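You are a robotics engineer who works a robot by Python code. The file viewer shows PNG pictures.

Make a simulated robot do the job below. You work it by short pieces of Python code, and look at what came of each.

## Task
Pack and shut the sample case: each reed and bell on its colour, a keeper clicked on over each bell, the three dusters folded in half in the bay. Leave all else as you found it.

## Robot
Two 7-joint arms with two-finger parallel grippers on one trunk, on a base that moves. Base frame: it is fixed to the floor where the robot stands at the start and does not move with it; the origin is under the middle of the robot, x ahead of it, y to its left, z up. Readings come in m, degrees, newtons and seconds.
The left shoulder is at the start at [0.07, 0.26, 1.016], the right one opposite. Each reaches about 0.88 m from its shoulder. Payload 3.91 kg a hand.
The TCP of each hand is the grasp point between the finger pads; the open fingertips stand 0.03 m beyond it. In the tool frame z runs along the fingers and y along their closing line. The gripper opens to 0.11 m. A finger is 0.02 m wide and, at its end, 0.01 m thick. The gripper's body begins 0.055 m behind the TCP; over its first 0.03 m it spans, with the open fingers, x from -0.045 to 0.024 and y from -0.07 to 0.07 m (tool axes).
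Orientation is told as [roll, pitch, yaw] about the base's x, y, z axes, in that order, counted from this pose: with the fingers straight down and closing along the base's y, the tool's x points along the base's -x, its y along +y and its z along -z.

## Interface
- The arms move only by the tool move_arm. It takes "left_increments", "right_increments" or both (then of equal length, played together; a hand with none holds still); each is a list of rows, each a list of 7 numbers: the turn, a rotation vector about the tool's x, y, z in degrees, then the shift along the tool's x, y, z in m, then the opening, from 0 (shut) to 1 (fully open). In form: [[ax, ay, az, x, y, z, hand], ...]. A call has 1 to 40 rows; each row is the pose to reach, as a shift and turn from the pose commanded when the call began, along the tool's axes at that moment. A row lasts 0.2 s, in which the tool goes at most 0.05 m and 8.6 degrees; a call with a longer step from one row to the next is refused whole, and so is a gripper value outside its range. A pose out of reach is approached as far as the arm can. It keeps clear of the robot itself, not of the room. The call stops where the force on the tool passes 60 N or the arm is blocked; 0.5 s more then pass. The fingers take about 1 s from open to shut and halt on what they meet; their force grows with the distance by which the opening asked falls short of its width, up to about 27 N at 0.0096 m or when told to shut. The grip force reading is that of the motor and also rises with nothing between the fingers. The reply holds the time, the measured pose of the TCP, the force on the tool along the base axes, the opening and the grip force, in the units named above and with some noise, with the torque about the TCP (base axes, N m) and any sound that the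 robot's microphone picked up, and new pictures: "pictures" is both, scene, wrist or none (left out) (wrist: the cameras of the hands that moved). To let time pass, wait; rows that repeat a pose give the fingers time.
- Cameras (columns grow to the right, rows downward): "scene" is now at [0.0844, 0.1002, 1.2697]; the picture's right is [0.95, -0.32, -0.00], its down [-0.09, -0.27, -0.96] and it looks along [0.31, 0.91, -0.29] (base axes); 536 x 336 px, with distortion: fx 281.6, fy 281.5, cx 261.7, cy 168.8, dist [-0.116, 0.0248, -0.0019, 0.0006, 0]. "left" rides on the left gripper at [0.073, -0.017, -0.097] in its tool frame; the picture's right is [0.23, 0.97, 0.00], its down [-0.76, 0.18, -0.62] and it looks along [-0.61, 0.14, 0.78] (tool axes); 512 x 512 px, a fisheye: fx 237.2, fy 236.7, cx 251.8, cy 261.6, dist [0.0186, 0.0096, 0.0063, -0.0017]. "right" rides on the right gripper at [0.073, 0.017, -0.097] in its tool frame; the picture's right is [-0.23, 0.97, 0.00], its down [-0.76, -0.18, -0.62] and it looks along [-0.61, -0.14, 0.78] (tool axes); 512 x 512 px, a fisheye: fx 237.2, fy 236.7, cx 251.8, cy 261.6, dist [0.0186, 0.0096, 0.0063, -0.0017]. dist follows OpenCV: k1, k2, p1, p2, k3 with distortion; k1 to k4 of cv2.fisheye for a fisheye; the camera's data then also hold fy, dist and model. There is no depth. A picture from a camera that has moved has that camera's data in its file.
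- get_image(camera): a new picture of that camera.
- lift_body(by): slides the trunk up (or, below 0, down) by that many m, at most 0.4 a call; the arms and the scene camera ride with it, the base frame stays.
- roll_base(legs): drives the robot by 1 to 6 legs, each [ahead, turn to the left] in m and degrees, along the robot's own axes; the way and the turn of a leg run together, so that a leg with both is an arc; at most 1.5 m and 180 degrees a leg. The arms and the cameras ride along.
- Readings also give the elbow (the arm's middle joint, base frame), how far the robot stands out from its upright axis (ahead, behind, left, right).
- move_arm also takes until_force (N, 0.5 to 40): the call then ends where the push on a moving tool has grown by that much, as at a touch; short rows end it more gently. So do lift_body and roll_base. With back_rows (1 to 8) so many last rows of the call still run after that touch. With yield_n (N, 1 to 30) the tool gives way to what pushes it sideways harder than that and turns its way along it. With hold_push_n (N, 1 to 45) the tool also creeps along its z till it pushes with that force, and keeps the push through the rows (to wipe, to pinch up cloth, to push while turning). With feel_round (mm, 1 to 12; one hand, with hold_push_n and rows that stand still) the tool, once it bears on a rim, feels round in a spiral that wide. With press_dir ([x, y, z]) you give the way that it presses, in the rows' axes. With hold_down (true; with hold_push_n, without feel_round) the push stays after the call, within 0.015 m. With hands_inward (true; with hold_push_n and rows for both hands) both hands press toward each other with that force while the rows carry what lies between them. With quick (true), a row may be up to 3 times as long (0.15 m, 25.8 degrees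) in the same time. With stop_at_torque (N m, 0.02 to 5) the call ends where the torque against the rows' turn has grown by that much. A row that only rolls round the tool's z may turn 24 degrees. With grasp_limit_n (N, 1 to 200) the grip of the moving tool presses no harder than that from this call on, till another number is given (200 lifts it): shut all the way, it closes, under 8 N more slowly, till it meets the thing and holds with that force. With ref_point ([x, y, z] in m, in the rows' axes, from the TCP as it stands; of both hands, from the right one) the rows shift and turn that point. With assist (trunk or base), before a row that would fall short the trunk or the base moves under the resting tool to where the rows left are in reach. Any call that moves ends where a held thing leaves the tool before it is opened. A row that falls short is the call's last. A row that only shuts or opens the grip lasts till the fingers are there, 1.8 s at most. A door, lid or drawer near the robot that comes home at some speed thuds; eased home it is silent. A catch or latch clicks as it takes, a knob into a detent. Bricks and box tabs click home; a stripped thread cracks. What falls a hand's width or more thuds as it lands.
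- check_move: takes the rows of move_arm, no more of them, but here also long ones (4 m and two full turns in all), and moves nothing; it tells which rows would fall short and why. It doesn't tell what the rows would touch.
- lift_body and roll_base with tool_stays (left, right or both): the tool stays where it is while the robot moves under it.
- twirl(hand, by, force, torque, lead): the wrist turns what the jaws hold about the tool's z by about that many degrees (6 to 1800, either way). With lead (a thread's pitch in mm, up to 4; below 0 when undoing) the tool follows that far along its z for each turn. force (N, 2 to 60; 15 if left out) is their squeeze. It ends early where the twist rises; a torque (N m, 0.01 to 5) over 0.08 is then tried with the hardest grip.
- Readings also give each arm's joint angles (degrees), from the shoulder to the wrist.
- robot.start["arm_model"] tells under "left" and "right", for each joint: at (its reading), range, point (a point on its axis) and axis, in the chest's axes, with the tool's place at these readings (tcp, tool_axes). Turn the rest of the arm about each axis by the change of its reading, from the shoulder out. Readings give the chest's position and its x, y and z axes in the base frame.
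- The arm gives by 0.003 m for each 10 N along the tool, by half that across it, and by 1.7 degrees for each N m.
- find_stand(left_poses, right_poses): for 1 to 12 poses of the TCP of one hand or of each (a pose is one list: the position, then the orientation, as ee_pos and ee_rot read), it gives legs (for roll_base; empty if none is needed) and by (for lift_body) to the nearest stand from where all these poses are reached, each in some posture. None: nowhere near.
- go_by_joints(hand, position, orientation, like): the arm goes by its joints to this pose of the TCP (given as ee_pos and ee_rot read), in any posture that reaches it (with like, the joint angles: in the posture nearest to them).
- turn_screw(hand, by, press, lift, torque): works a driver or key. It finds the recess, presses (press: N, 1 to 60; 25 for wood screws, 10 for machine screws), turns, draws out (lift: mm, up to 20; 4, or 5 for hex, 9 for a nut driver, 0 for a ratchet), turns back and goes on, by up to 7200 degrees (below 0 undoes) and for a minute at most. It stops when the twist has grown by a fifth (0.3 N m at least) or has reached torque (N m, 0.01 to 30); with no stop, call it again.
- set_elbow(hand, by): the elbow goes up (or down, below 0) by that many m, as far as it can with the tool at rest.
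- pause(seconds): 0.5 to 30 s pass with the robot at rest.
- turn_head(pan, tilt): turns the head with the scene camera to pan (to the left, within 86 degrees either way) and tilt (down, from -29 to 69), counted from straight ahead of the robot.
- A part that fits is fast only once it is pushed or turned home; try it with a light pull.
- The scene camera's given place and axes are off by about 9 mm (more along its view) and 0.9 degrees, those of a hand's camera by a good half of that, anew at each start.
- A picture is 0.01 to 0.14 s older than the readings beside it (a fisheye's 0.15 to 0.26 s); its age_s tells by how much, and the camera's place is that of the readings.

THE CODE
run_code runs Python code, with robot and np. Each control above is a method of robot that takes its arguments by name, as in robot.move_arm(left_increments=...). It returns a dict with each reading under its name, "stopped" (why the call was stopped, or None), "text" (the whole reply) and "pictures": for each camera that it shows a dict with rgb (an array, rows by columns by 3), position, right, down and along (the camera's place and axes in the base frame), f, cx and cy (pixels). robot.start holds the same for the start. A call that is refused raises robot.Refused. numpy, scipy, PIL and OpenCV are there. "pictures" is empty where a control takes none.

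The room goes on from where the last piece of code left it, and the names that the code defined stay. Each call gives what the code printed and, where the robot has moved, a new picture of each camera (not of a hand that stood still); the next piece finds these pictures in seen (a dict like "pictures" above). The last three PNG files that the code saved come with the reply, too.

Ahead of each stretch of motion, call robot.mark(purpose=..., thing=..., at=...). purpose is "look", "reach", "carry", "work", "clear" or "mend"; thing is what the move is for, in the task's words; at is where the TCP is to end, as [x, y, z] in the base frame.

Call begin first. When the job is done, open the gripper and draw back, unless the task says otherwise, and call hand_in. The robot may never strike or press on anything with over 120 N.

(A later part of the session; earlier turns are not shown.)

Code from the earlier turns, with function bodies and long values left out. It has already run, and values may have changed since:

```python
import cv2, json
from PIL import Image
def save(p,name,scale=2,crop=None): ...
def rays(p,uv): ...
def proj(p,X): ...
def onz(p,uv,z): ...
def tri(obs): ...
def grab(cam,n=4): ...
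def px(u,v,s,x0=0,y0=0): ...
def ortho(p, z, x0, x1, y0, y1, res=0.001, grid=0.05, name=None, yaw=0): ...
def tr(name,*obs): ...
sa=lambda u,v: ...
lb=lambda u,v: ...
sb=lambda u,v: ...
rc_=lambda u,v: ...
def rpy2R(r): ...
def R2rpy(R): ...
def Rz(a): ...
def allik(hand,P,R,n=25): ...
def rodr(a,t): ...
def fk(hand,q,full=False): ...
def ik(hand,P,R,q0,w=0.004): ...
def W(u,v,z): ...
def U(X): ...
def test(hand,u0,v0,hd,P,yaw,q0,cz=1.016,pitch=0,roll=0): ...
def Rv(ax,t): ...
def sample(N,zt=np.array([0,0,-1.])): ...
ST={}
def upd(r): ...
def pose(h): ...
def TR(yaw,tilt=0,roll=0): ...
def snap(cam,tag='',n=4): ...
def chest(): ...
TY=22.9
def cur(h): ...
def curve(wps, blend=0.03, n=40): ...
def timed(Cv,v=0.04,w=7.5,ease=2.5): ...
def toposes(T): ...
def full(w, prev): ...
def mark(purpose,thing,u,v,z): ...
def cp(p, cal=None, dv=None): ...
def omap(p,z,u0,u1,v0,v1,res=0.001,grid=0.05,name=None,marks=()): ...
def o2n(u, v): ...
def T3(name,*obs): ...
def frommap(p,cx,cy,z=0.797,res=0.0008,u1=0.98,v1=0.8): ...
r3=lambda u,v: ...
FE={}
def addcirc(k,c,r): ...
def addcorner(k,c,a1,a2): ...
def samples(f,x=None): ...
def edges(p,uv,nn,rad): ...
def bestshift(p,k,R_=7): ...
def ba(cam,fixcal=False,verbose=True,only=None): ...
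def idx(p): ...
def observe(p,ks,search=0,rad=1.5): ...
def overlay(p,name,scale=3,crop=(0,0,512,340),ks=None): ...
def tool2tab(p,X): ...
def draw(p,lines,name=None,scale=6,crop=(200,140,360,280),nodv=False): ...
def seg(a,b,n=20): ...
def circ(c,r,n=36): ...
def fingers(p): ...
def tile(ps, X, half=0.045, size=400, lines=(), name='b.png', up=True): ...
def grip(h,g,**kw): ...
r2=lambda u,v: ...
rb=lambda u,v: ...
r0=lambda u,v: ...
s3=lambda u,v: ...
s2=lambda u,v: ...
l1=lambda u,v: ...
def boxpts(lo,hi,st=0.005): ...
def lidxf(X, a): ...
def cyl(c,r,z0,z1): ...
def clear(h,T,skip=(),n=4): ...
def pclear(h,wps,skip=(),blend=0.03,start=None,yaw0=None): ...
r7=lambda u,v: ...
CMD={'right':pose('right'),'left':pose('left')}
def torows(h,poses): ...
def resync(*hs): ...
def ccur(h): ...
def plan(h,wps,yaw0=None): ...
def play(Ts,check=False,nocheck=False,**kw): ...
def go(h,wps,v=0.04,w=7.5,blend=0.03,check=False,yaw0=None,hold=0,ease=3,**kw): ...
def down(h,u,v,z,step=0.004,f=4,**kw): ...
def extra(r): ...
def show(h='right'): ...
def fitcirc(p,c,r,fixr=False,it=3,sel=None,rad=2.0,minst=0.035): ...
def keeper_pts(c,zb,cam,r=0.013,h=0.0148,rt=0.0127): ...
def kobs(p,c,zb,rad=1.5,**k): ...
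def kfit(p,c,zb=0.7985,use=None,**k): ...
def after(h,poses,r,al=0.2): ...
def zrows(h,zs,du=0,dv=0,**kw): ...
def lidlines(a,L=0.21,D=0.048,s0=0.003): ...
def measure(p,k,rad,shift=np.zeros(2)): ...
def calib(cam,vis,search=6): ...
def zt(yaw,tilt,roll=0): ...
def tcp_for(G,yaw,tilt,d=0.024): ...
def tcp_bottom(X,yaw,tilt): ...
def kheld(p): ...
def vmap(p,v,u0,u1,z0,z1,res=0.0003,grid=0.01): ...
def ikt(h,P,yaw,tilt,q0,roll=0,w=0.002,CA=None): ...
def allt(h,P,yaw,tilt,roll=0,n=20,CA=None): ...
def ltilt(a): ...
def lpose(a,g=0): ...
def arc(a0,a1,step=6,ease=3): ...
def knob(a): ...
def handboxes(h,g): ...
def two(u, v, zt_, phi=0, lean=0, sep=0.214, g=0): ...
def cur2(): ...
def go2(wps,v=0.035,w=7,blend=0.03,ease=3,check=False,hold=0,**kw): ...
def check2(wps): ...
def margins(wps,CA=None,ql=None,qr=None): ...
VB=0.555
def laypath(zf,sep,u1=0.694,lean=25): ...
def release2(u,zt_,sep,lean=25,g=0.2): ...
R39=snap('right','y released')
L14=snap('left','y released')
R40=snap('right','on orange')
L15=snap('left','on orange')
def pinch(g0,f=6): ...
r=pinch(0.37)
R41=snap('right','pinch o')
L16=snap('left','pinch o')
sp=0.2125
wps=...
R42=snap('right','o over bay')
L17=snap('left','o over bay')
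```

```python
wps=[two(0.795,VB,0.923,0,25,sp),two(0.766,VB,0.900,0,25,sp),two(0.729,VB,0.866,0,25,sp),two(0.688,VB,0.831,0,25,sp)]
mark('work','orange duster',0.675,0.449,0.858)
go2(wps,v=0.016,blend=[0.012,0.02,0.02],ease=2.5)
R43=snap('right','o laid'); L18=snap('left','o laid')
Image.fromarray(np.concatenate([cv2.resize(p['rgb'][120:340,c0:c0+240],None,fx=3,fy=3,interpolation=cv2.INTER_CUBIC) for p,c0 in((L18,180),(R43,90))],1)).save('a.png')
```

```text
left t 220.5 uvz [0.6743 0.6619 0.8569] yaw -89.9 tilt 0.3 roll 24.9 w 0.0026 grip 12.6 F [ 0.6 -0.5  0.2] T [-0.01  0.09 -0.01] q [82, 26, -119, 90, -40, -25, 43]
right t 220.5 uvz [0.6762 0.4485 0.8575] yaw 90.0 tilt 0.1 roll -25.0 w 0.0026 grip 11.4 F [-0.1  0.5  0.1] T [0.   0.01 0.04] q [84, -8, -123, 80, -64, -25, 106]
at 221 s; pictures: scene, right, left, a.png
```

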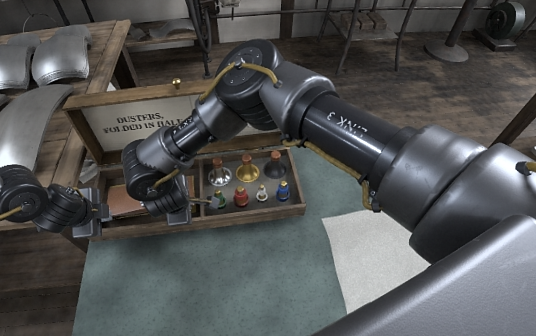

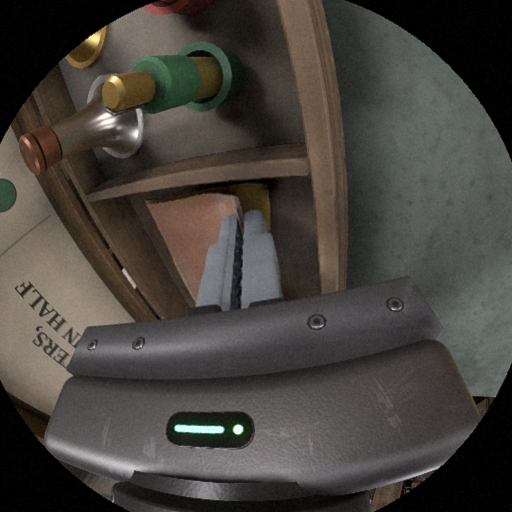

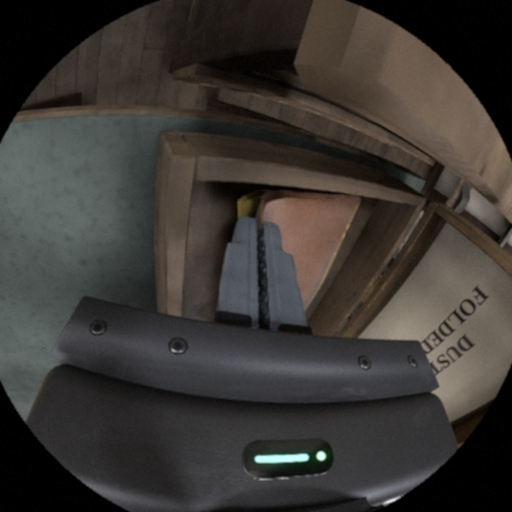

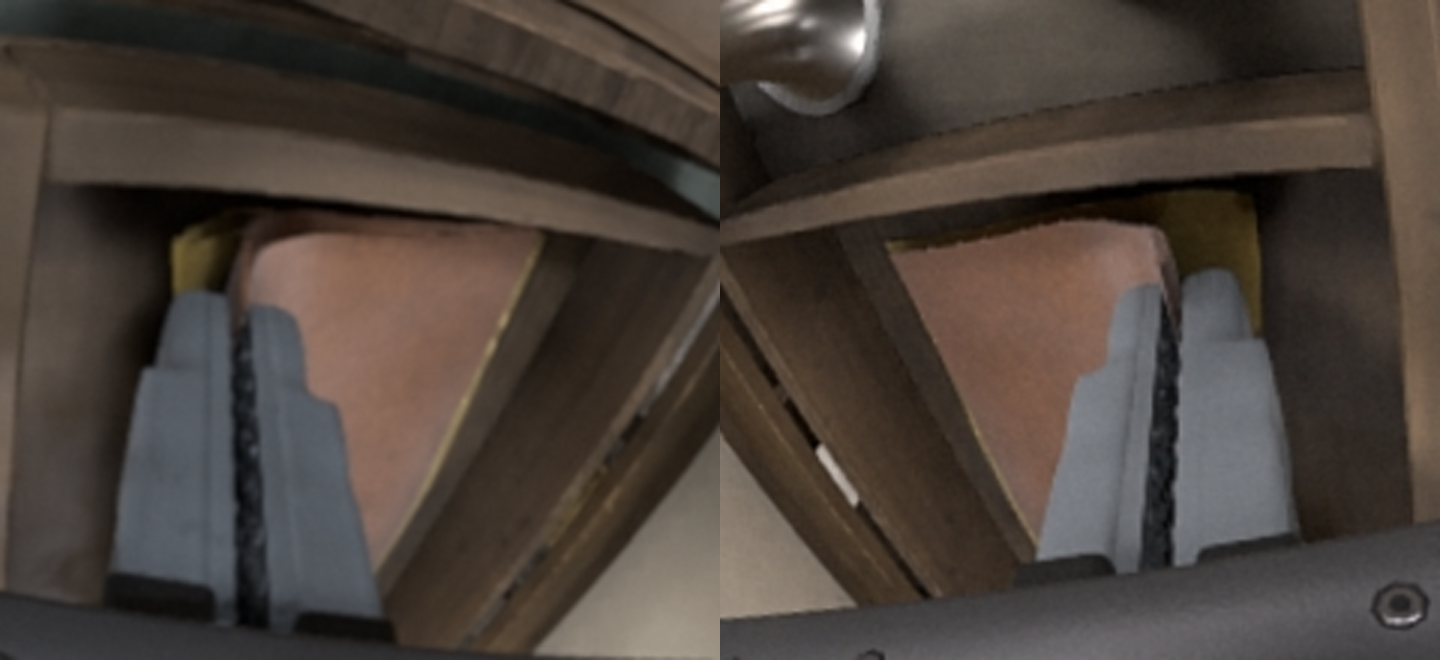

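```python
def release2(u,zt_,sep,tail,lean=25,g=0.2):
    rows=[[0,0,0,0,0,0,g]]
    r=upd(robot.move_arm(left_increments=rows,right_increments=rows)); extra(r); ST['left_cmdg']=ST['right_cmdg']=g
    s_,c_=np.sin(np.radians(lean)),np.cos(np.radians(lean))
    return go2([two(u-0.04*s_,VB,zt_+0.04*c_,0,lean,sep,g)]+tail,v=0.025,blend=0.02,ease=3)
mark('clear','orange duster',0.60,0.42,0.98)
release2(0.688,0.831,sp,[two(0.645,VB,0.915,3,20,sp,0.3),two(0.59,0.50,0.95,18,5,0.213,0.37)])
R44=snap('right','o released'); L19=snap('left','o released'); S10=snap('scene','o released')
Image.fromarray(np.concatenate([omap(p,0.817,0.62,0.85,0.39,0.72,res=0.00045,grid=0.02) for p in(L19,R44)],1)).save('a.png')
```

```text
left t 223.9 uvz [0.5541 0.6009 0.979 ] yaw -71.9 tilt -0.0 roll 4.9 w 0.0407 grip 0.1 F [ 0.4 -0.2 -0.1] T [0.02 0.06 0.  ] q [98, 22, -113, 116, -70, -7, 94]
right t 223.9 uvz [0.6211 0.3977 0.9789] yaw 108.1 tilt -0.1 roll -5.1 w 0.0407 grip 0.0 F [-0.  -0.3 -0.1] T [0.04 0.   0.01] q [99, 5, -114, 104, -66, -2, 95]
at 224 s; pictures: scene, right, left, a.png
```

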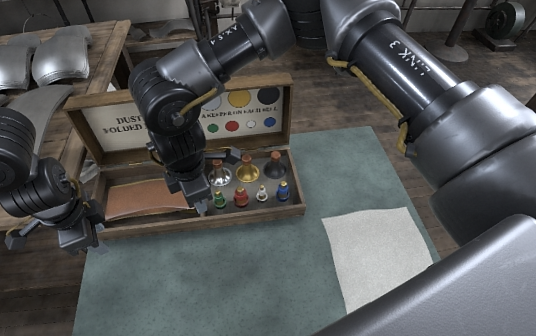

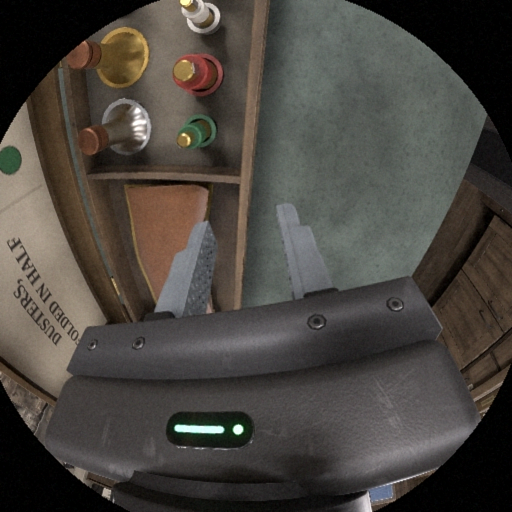

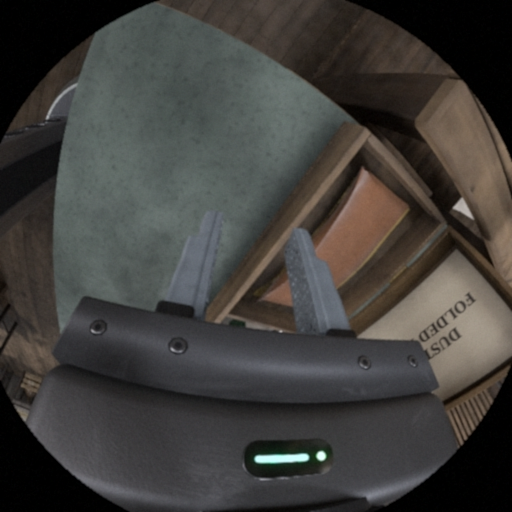

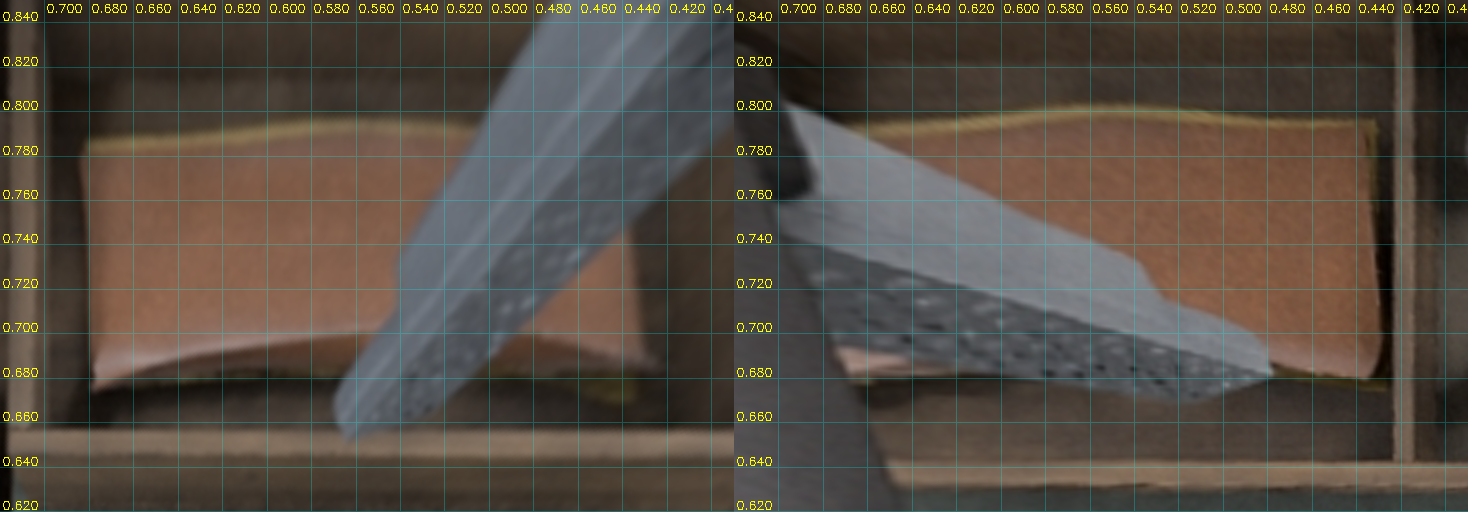

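```python
tile([S10,L19,R44],[0.70,0.555,0.82],half=0.15,size=500,name='a.png',lines=[seg([0.68,0.43,0.808],[0.68,0.68,0.808],26),seg([0.68,0.43,0.828],[0.68,0.68,0.828],26),seg([0.68,0.43,0.848],[0.68,0.68,0.848],26)]);
save(S10,'b.png',9,(80,160,220,240))
```

```text
at 224 s; pictures: a.png, b.png
```

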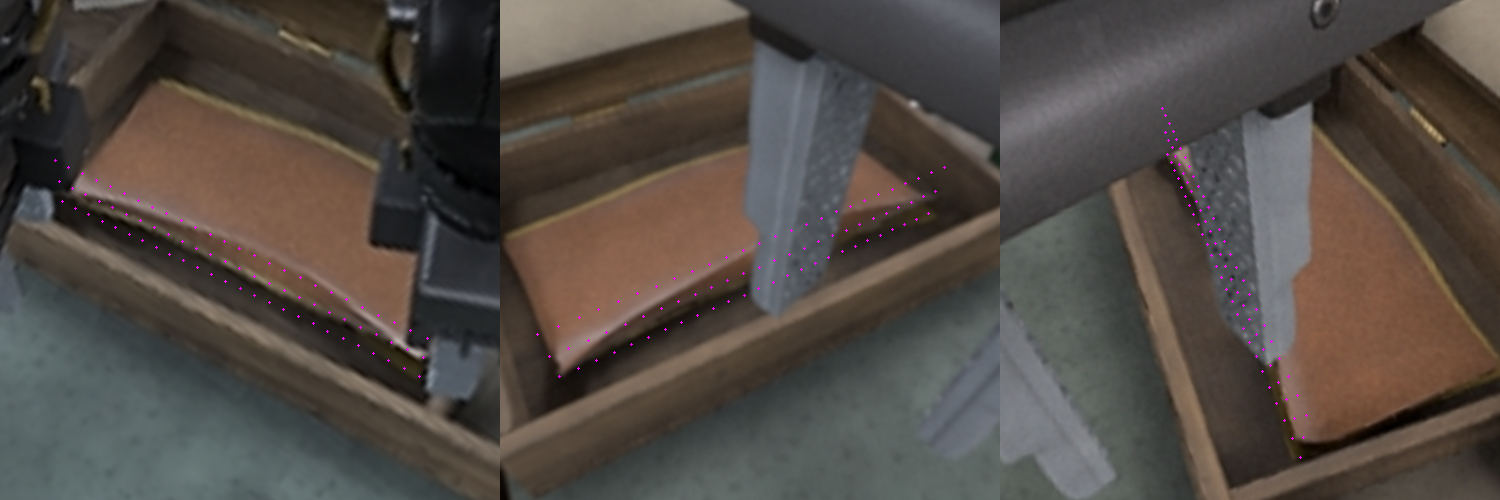

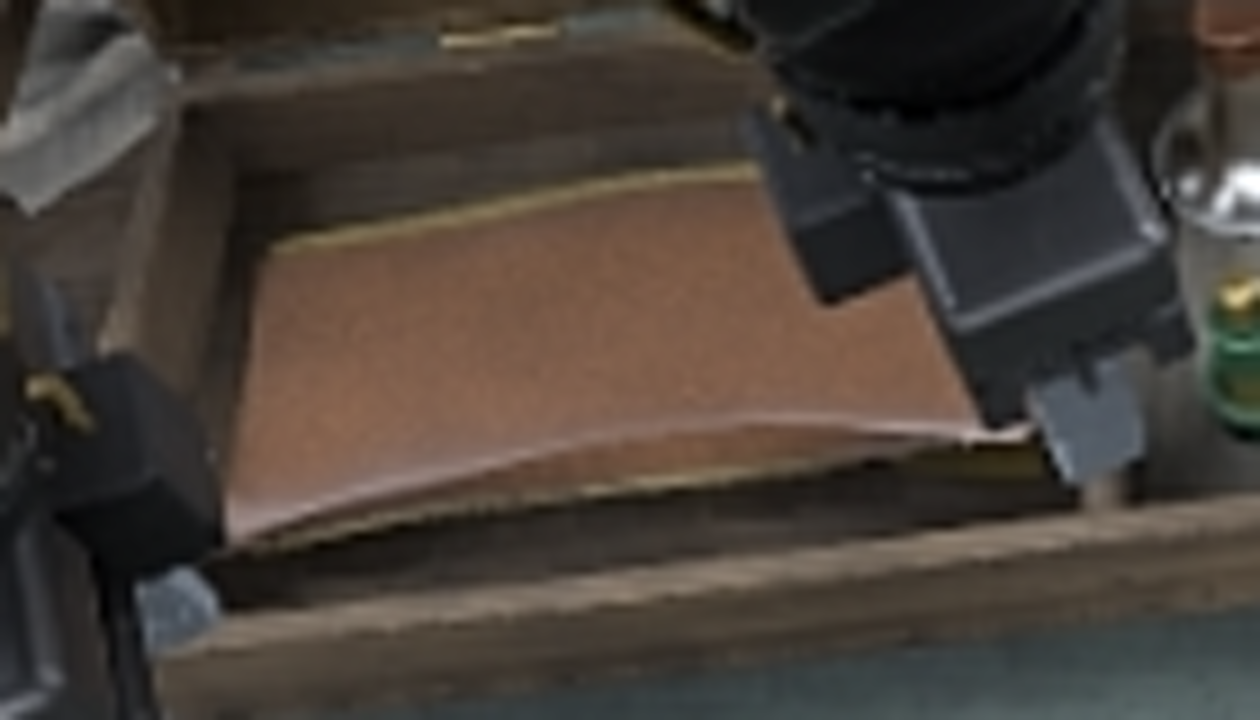

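```python
mark('reach','white duster',0.48,-0.132,0.833)
r=upd(robot.roll_base(legs=[[0,-45.0]])); extra(r); show('left'); show('right'); resync('left','right')
C,A=chest(); print(U(C),np.degrees(np.arctan2(A[1,0],A[0,0]))-TY)
R45=snap('right','turned'); L20=snap('left','turned')
Image.fromarray(np.concatenate([omap(p,0.8003,0.33,0.64,-0.17,0.13,res=0.0005,grid=0.02,marks=[FE[k]['x'][:2] for k in('w1','w2','w3')]) for p in(L20,R45)],1)).save('a.png')
wps=[two(0.52,0.03,0.89,-8,0,0.213,0.37),two(0.4835,-0.025,0.84,-1.6,0,0.213,0.37),two(0.4825,-0.026,0.803,-1.6,0,0.213,0.37)]
go2(wps,v=0.035,blend=[0.04,0.015],check=True)
```

```text
left t 227.1 uvz [0.6303 0.2197 0.9785] yaw -118.4 tilt -0.0 roll 4.9 w 0.0407 grip 0.1 F [ 0.3 -0.1 -0.1] T [0.   0.03 0.  ] q [98, 22, -113, 116, -70, -7, 94]
right t 227.1 uvz [0.5292 0.0313 0.9793] yaw 61.6 tilt -0.1 roll -5.1 w 0.0407 grip 0.0 F [-0.4  0.1 -0.2] T [-0.   -0.05  0.01] q [99, 5, -114, 104, -66, -2, 95]
[0.1478 0.3213 1.2912] -31.06980836270829
CHECK 11 every row is in reach
at 227 s; pictures: scene, right, left, a.png
```

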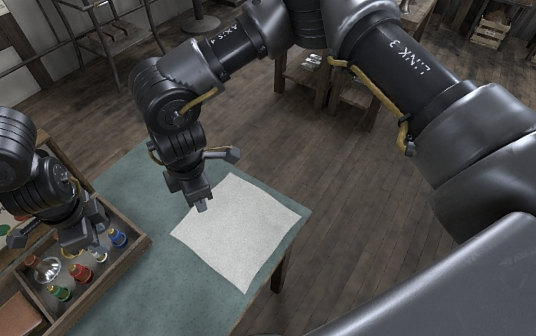

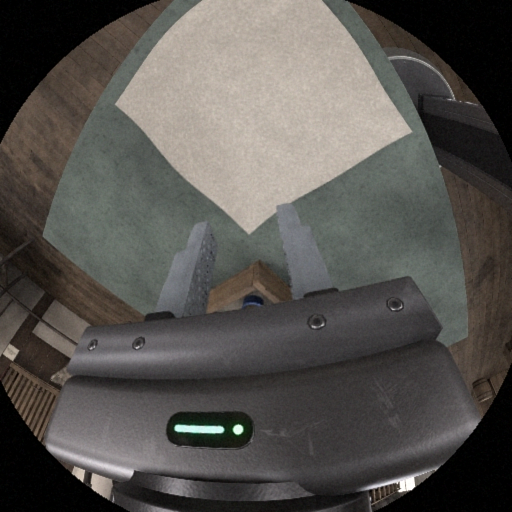

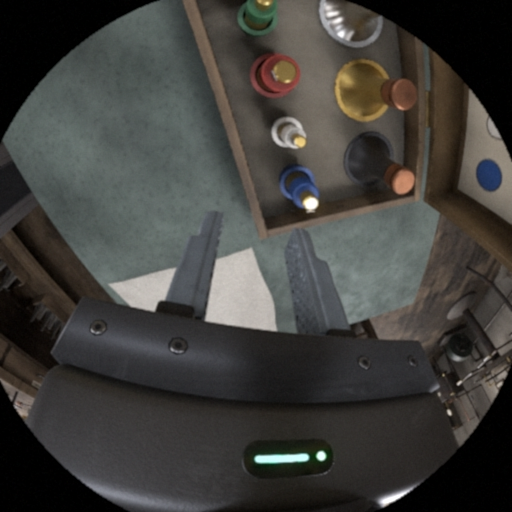

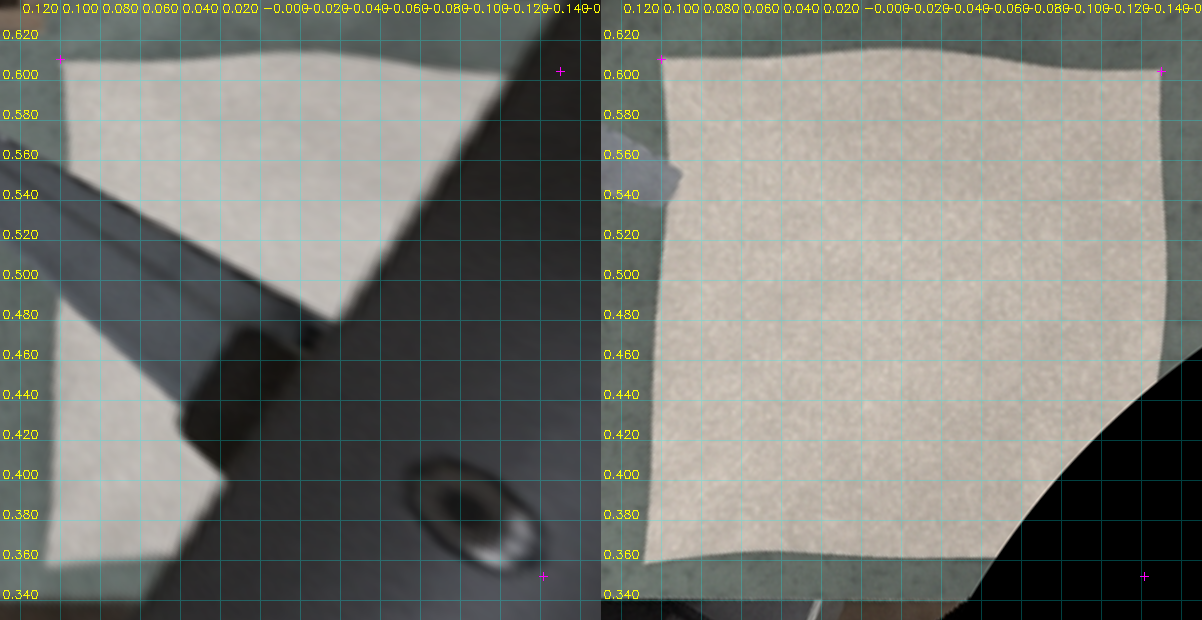

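```python
wps=[two(0.52,0.03,0.90,-8,0,0.213,0.37),two(0.4835,-0.025,0.84,-1.6,0,0.213,0.37),two(0.4825,-0.0255,0.803,-1.6,0,0.213,0.37)]
T=timed(curve([cur2()]+wps,[0.04,0.015]),0.01,3); cl=clear('left',T[:,:7])+clear('right',T[:,7:]); print(cl)
assert min(c_[0] for c_ in cl)>0.02
go2(wps,v=0.035,blend=[0.04,0.015])
mark('work','white duster',0.48,-0.132,0.831)
r=pinch(0.37)
R46=snap('right','pinch w'); L21=snap('left','pinch w')
Image.fromarray(np.concatenate([cv2.resize(p['rgb'][80:340,120:400],None,fx=2.6,fy=2.6,interpolation=cv2.INTER_CUBIC) for p in(L21,R46)],1)).save('a.png')
```

```text
[(0.0599, 'blue', 'f1', [0.604, 0.197, 0.965]), (0.0719, 'white', 'f1', [0.629, 0.218, 0.978]), (0.0728, 'walls', 'f1', [0.562, 0.159, 0.944]), (0.1003, 'red', 'f2', [0.629, 0.218, 0.978]), (0.1702, 'walls', 'f2', [0.529, 0.03, 0.979]), (0.2061, 'blue', 'f2', [0.529, 0.03, 0.979]), (0.2558, 'white', 'f2', [0.529, 0.03, 0.979]), (0.2642, 'dk', 'body', [0.529, 0.03, 0.979])]
left t 229.7 uvz [0.485  0.0805 0.8327] yaw -91.6 tilt 0.0 roll 0.3 w 0.0407 grip 0.0 F [ 0.2 -0.4 -0.1] T [0.04 0.03 0.  ] q [77, -8, -115, 85, -66, -11, 123]
right t 229.7 uvz [ 0.4791 -0.133   0.8335] yaw 88.3 tilt -0.1 roll -0.1 w 0.0407 grip 0.2 F [-0.4 -0.3 -0.2] T [ 0.05 -0.05 -0.01] q [83, 23, -121, 87, -56, -5, 35]
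left t 237.0 uvz [0.4859 0.0806 0.8317] yaw -91.3 tilt 0.1 roll 0.6 w 0.0029 grip 6.7 F [ 3.2 -0.9  7.8] T [ 0.02 -0.07  0.  ] q [77, -8, -115, 85, -66, -12, 123]
right t 237.0 uvz [ 0.4791 -0.1317  0.8311] yaw 88.3 tilt -0.2 roll 0.0 w 0.0031 grip 5.6 F [-1.3 -0.7  6.7] T [ 0.   -0.02 -0.02] q [82, 23, -121, 87, -56, -5, 35]
at 237 s; pictures: scene, right, left, a.png
```

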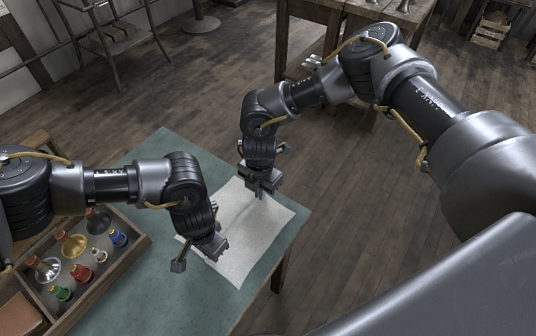

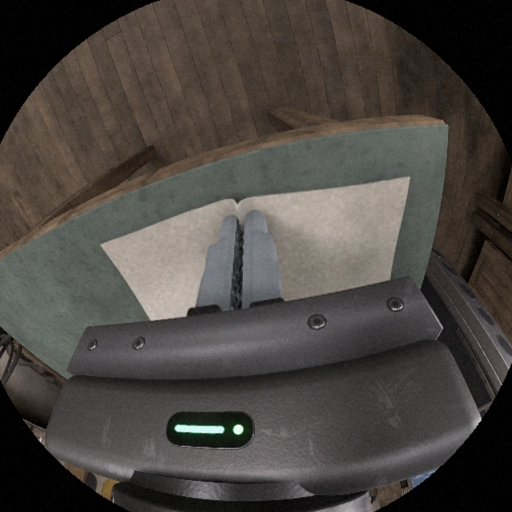

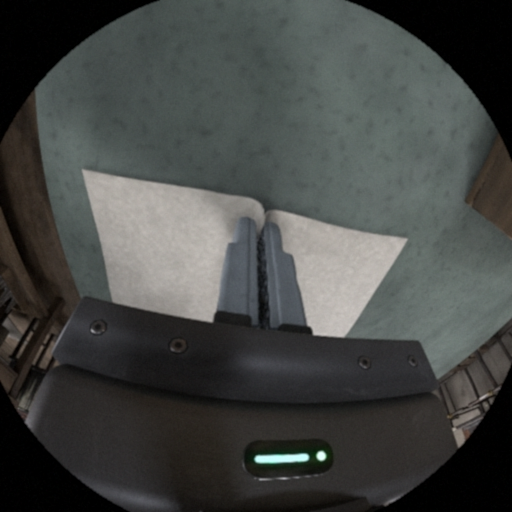

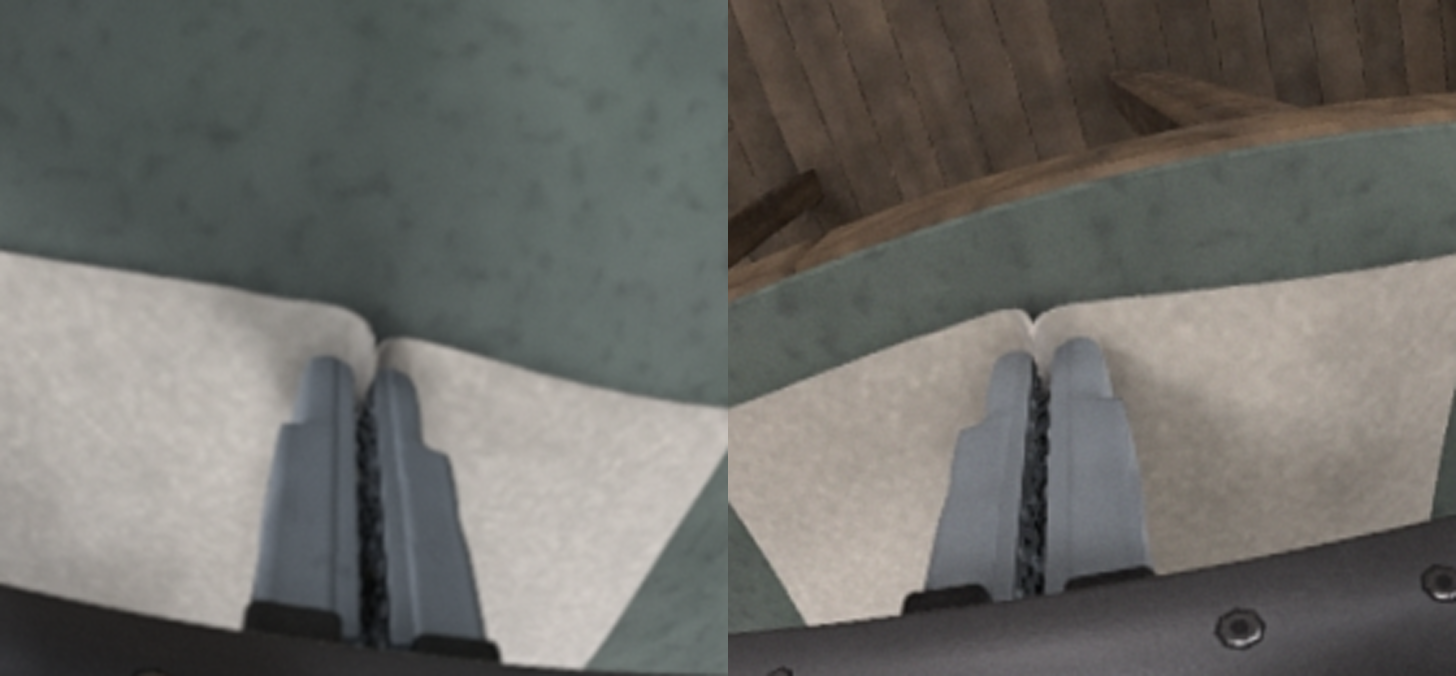

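```python
sp=0.212
mark('carry','white duster',0.67,0.449,0.865)
wps=[two(0.485,-0.015,0.95,-3,0,sp),two(0.535,0.17,0.988,-32,3,sp)]
go2(wps,v=0.028,w=6,blend=[0.05],ease=3.5)
assert min(ST['left_width'],ST['right_width'])>0.0015
r=upd(robot.roll_base(legs=[[0,45.0]])); extra(r); show('left'); show('right'); resync('left','right')
C,A=chest(); print(U(C),np.degrees(np.arctan2(A[1,0],A[0,0]))-TY)
R47=snap('right','white carried'); L22=snap('left','white carried')
Image.fromarray(np.concatenate([cv2.resize(p['rgb'][60:340,120:400],None,fx=2.6,fy=2.6,interpolation=cv2.INTER_CUBIC) for p in(L22,R47)],1)).save('a.png')
```

```text
left t 240.6 uvz [0.5894 0.2611 1.0177] yaw -122.1 tilt -0.0 roll 2.9 w 0.0029 grip 7.3 F [-0.2 -0.6  0. ] T [0.03 0.01 0.01] q [105, 25, -113, 130, -69, -3, 102]
right t 240.6 uvz [0.4779 0.0806 1.0174] yaw 57.9 tilt -0.2 roll -2.8 w 0.0029 grip 5.1 F [-0.3  0.2 -0.3] T [ 0.02 -0.07  0.  ] q [104, 2, -110, 117, -68, 2, 114]
left t 243.5 uvz [0.5003 0.5935 1.0172] yaw -76.7 tilt -0.0 roll 2.9 w 0.0029 grip 6.3 F [ 0.3 -0.1 -0.1] T [-0.01  0.03 -0.01] q [105, 25, -113, 130, -69, -3, 102]
right t 243.5 uvz [0.5504 0.3877 1.0171] yaw 103.3 tilt -0.1 roll -2.8 w 0.0029 grip 4.9 F [-0.3 -0.2 -0.1] T [ 0.05 -0.03 -0.02] q [104, 2, -110, 117, -68, 2, 114]
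[0.1474 0.3217 1.2904] 14.264401249023933
at 244 s; pictures: scene, right, left, a.png
```

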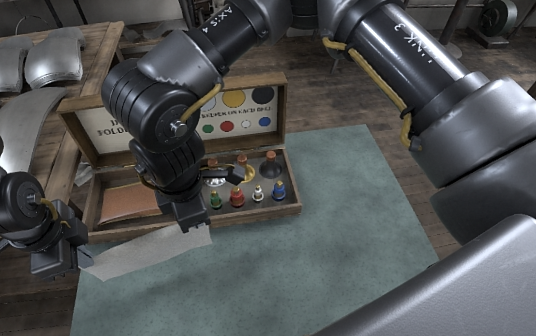

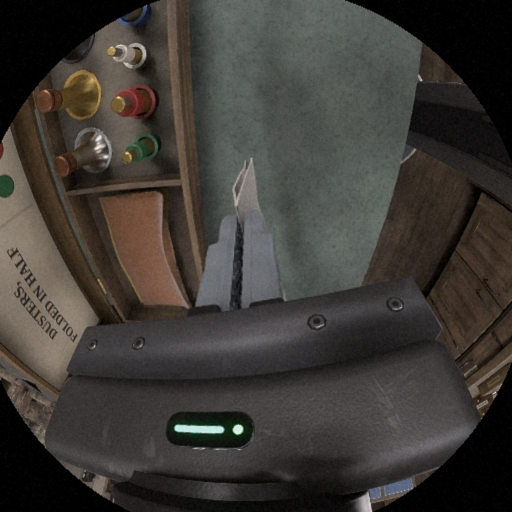

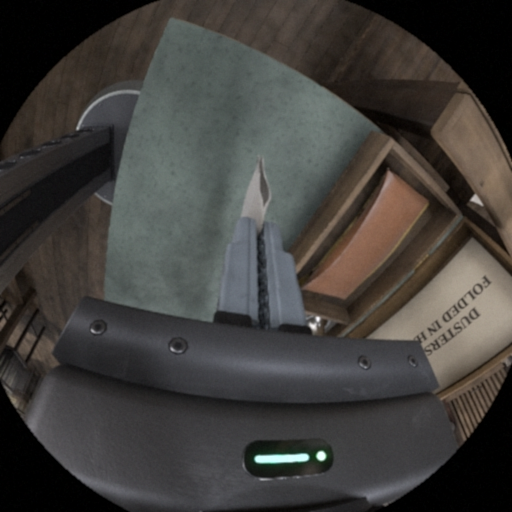

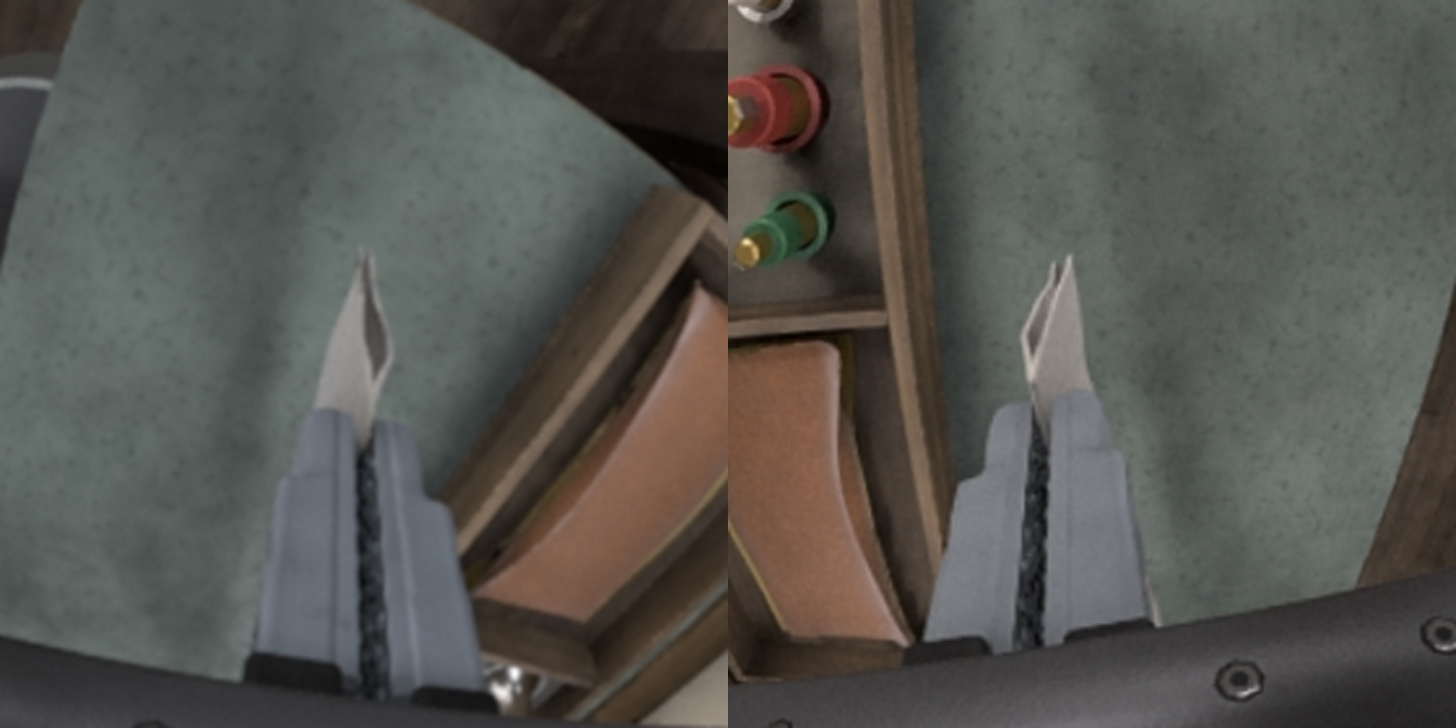

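```python
wps=[two(0.60,VB,0.987,0,12,sp),two(0.72,VB,0.982,0,20,sp),two(0.796,VB,0.968,0,25,sp),two(0.802,VB,0.942,0,25,sp)]
go2(wps,v=0.024,blend=[0.05,0.04,0.02],ease=4)
R48=snap('right','w over bay'); L23=snap('left','w over bay')
ims=[omap(p,0.825,0.62,0.85,0.39,0.72,res=0.00045,grid=0.02) for p in(L23,R48,L22,R47)]
Image.fromarray(np.r_[np.concatenate(ims[:2],1),np.concatenate(ims[2:],1)]).save('a.png')
print([cp(p)['position'] for p in(L23,R48,L22,R47)])
```

```text
left t 247.8 uvz [0.7897 0.66   0.9687] yaw -90.0 tilt 0.1 roll 25.0 w 0.0029 grip 6.2 F [ 0.4 -0.1  0. ] T [-0.02  0.06  0.  ] q [93, 18, -116, 71, -48, -6, 41]
right t 247.8 uvz [0.7895 0.448  0.9689] yaw 90.0 tilt -0.1 roll -25.1 w 0.0029 grip 5.6 F [-0.1 -0.1  0.1] T [0.02 0.   0.05] q [96, -6, -122, 67, -62, -8, 90]
[array([0.7345, 0.7316, 1.0452]), array([0.7297, 0.3778, 1.0489]), array([0.4625, 0.657 , 1.1088]), array([0.5424, 0.3126, 1.114 ])]
at 249 s; pictures: scene, right, left, a.png
```

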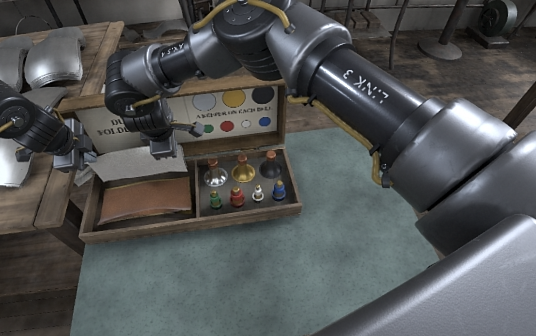

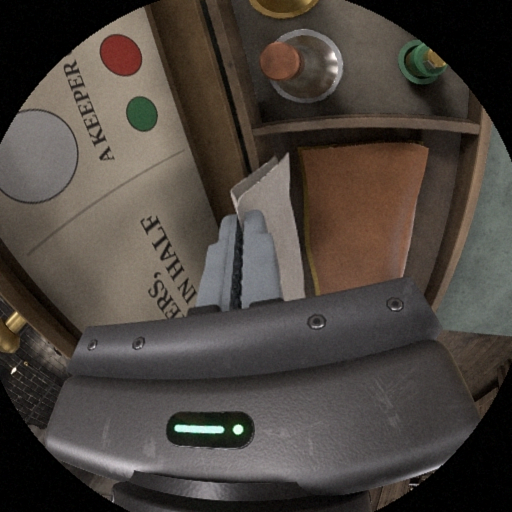

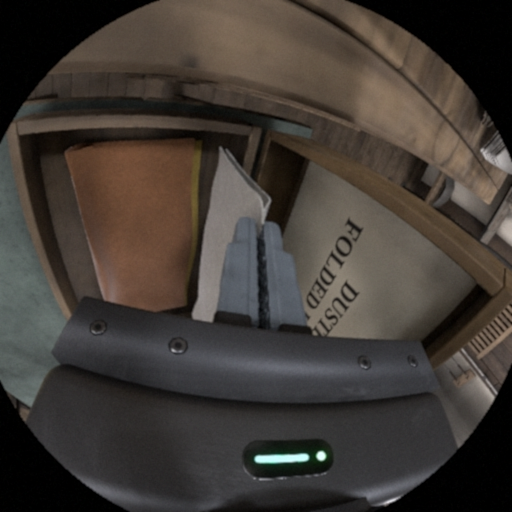

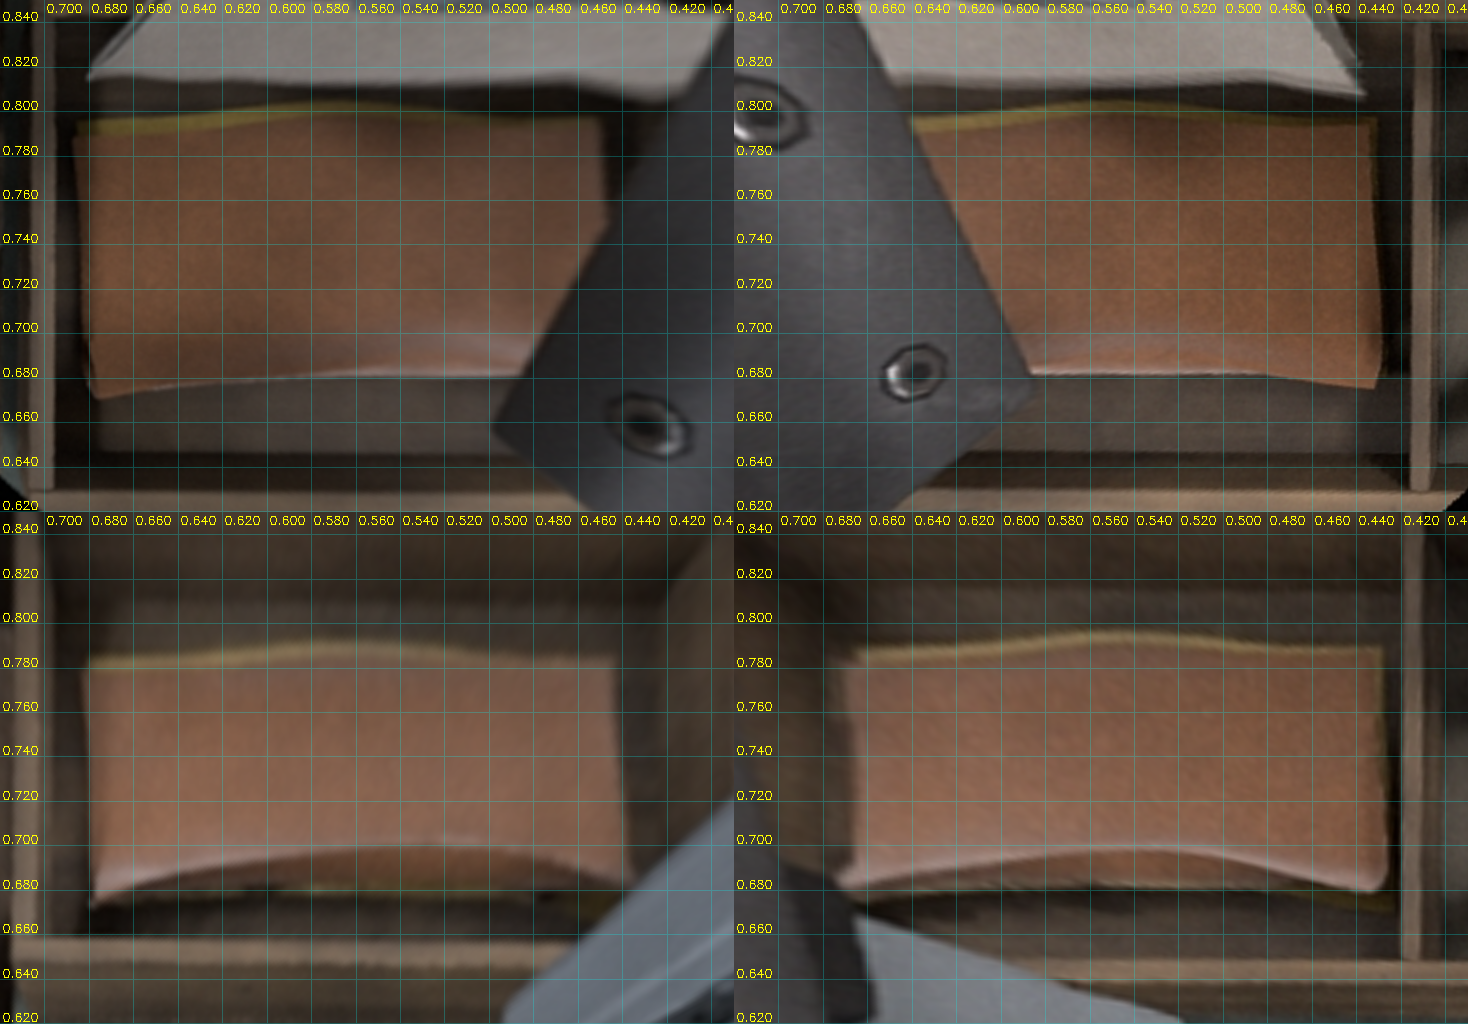

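```python
for u1,z1,ln in((0.686,0.842,40),(0.686,0.842,45),(0.688,0.84,45),(0.688,0.844,50)):
    xo=two(u1,VB,z1,0,ln,sp,g=0.17); print(u1,z1,ln,clear('left',[xo[:7]],n=1),clear('right',[xo[7:]],n=2))
    margins([xo],qr=ST['right_joint angles'])
wps=[two(0.792,VB,0.928,0,25,sp),two(0.763,VB,0.906,0,29,sp),two(0.727,VB,0.874,0,35,sp),two(0.686,VB,0.842,0,42,sp)]
go2(wps,v=0.016,blend=[0.012,0.02,0.02],ease=2.5,check=True)
```

```text
0.686 0.842 40 [(0.0039, 'walls', 'F2', [0.667, 0.661, 0.865])] [(0.0039, 'walls', 'F1', [0.667, 0.449, 0.865]), (0.0668, 'green', 'f2', [0.667, 0.449, 0.865])]
[0.667 0.661 0.865] L [ 42.  38. -63. 100. -37. -51.   1.] 0.0 44 R [  78.  -12. -120.   81.  -78.  -45.  116.] 0.0 6
0.686 0.842 45 [(0.0005, 'walls', 'F2', [0.665, 0.661, 0.863])] [(0.0005, 'walls', 'F1', [0.665, 0.449, 0.863]), (0.0668, 'green', 'f2', [0.665, 0.449, 0.863])]
[0.665 0.661 0.863] L [ 34.  37. -57. 101. -24. -52. -15.] 0.0 43 R [  76.  -14. -122.   80.  -81.  -49.  121.] 0.0 3
0.688 0.84 45 [(0.0005, 'walls', 'F2', [0.667, 0.661, 0.861])] [(0.0005, 'walls', 'F1', [0.667, 0.449, 0.861]), (0.0668, 'green', 'f2', [0.667, 0.449, 0.861])]
[0.667 0.661 0.861] L [ 35.  38. -59. 101. -23. -52. -14.] 0.0 43 R [  76.  -14. -121.   79.  -81.  -50.  120.] 0.0 3
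0.688 0.844 50 [(0.0, 'walls', 'F2', [0.665, 0.661, 0.863])] [(0.0, 'walls', 'F1', [0.665, 0.449, 0.863]), (0.0668, 'green', 'f1', [0.665, 0.449, 0.863])]
[0.665 0.661 0.863] L [ 30.  38. -57. 102. -11. -50. -26.] 0.0 42 R [  76.  -17. -127.   79.  -84.  -51.  128.] 0.0 0
CHECK 13 every row is in reach
at 249 s; pictures: scene
```

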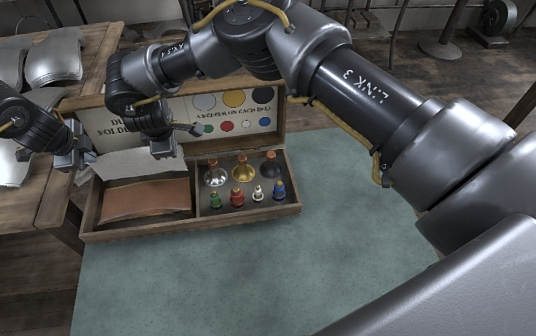

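```python
wps=[two(0.792,VB,0.928,0,25,sp),two(0.763,VB,0.906,0,27,sp),two(0.727,VB,0.874,0,31,sp),two(0.686,VB,0.841,0,35,sp)]
mark('work','white duster',0.669,0.449,0.866)
go2(wps,v=0.016,blend=[0.012,0.02,0.02],ease=2.5)
R49=snap('right','w laid'); L24=snap('left','w laid')
Image.fromarray(np.concatenate([cv2.resize(p['rgb'][120:340,c0:c0+240],None,fx=3,fy=3,interpolation=cv2.INTER_CUBIC) for p,c0 in((L24,180),(R49,90))],1)).save('a.png')
```

```text
left t 251.8 uvz [0.6696 0.6602 0.8659] yaw -89.9 tilt -0.0 roll 35.0 w 0.0029 grip 6.1 F [ 0.6 -0.1  0.3] T [-0.01  0.09  0.  ] q [82, 32, -122, 99, -28, -37, 39]
right t 251.8 uvz [0.669  0.4483 0.8655] yaw 90.0 tilt -0.0 roll -34.8 w 0.0029 grip 5.4 F [-0.1  0.1  0.4] T [-0.01  0.03  0.05] q [82, -12, -124, 82, -71, -36, 114]
at 252 s; pictures: scene, right, left, a.png
```

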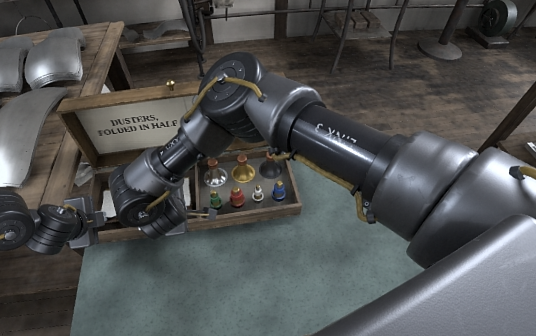

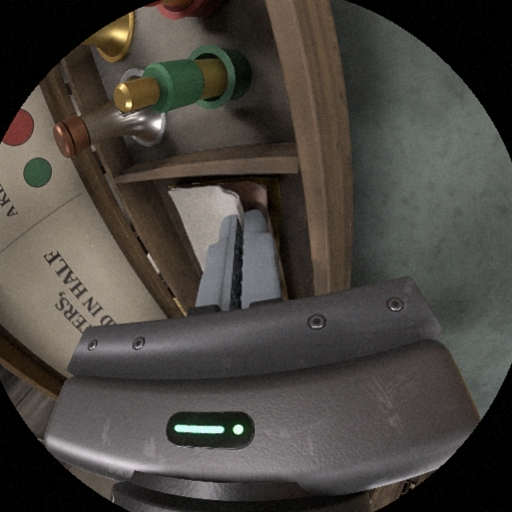

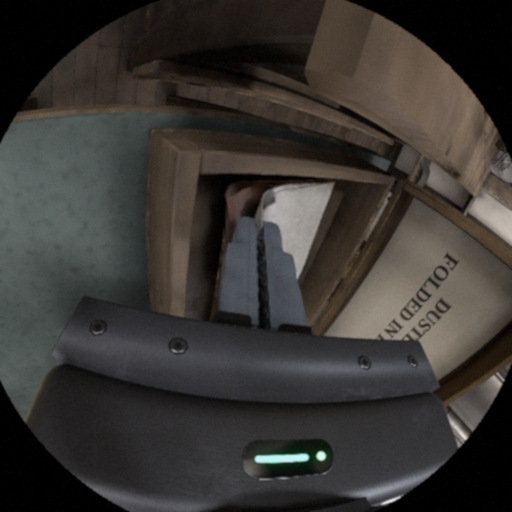

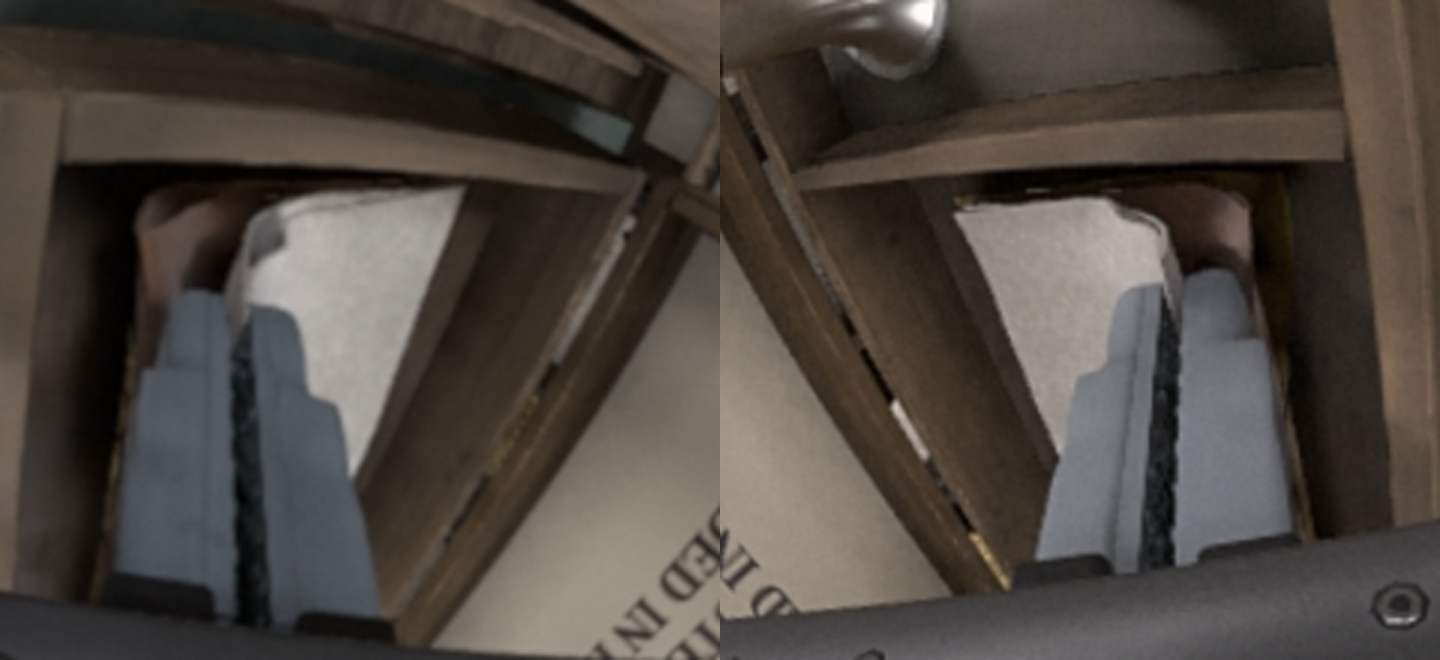

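```python
mark('clear','white duster',0.62,0.449,0.955)
release2(0.686,0.841,sp,[two(0.635,VB,0.93,0,25,sp,0.33)],lean=35,g=0.17)
R50=snap('right','w released'); L25=snap('left','w released'); S11=snap('scene','w released')
Image.fromarray(np.concatenate([omap(p,0.825,0.62,0.85,0.39,0.72,res=0.00045,grid=0.02) for p in(L25,R50)],1)).save('a.png')
Image.fromarray(np.concatenate([cv2.resize(p['rgb'][130:340,c0:c0+180],None,fx=4,fy=4,interpolation=cv2.INTER_CUBIC) for p,c0 in((L25,200),(R50,130))],1)).save('b.png')
save(S11,'c.png',9,(70,160,210,245))
```

```text
left t 254.7 uvz [0.6227 0.6611 0.9571] yaw -90.0 tilt -0.2 roll 25.2 w 0.0356 grip 0.1 F [ 0.5  0.2 -0.3] T [-0.01  0.03 -0.02] q [96, 34, -120, 113, -51, -27, 59]
right t 254.7 uvz [0.6228 0.4486 0.9577] yaw 90.0 tilt 0.2 roll -25.1 w 0.0359 grip 0.0 F [0.1 0.1 0. ] T [-0.02  0.01  0.03] q [97, -11, -118, 99, -74, -18, 125]
at 255 s; pictures: scene, right, left, a.png, b.png, c.png
```

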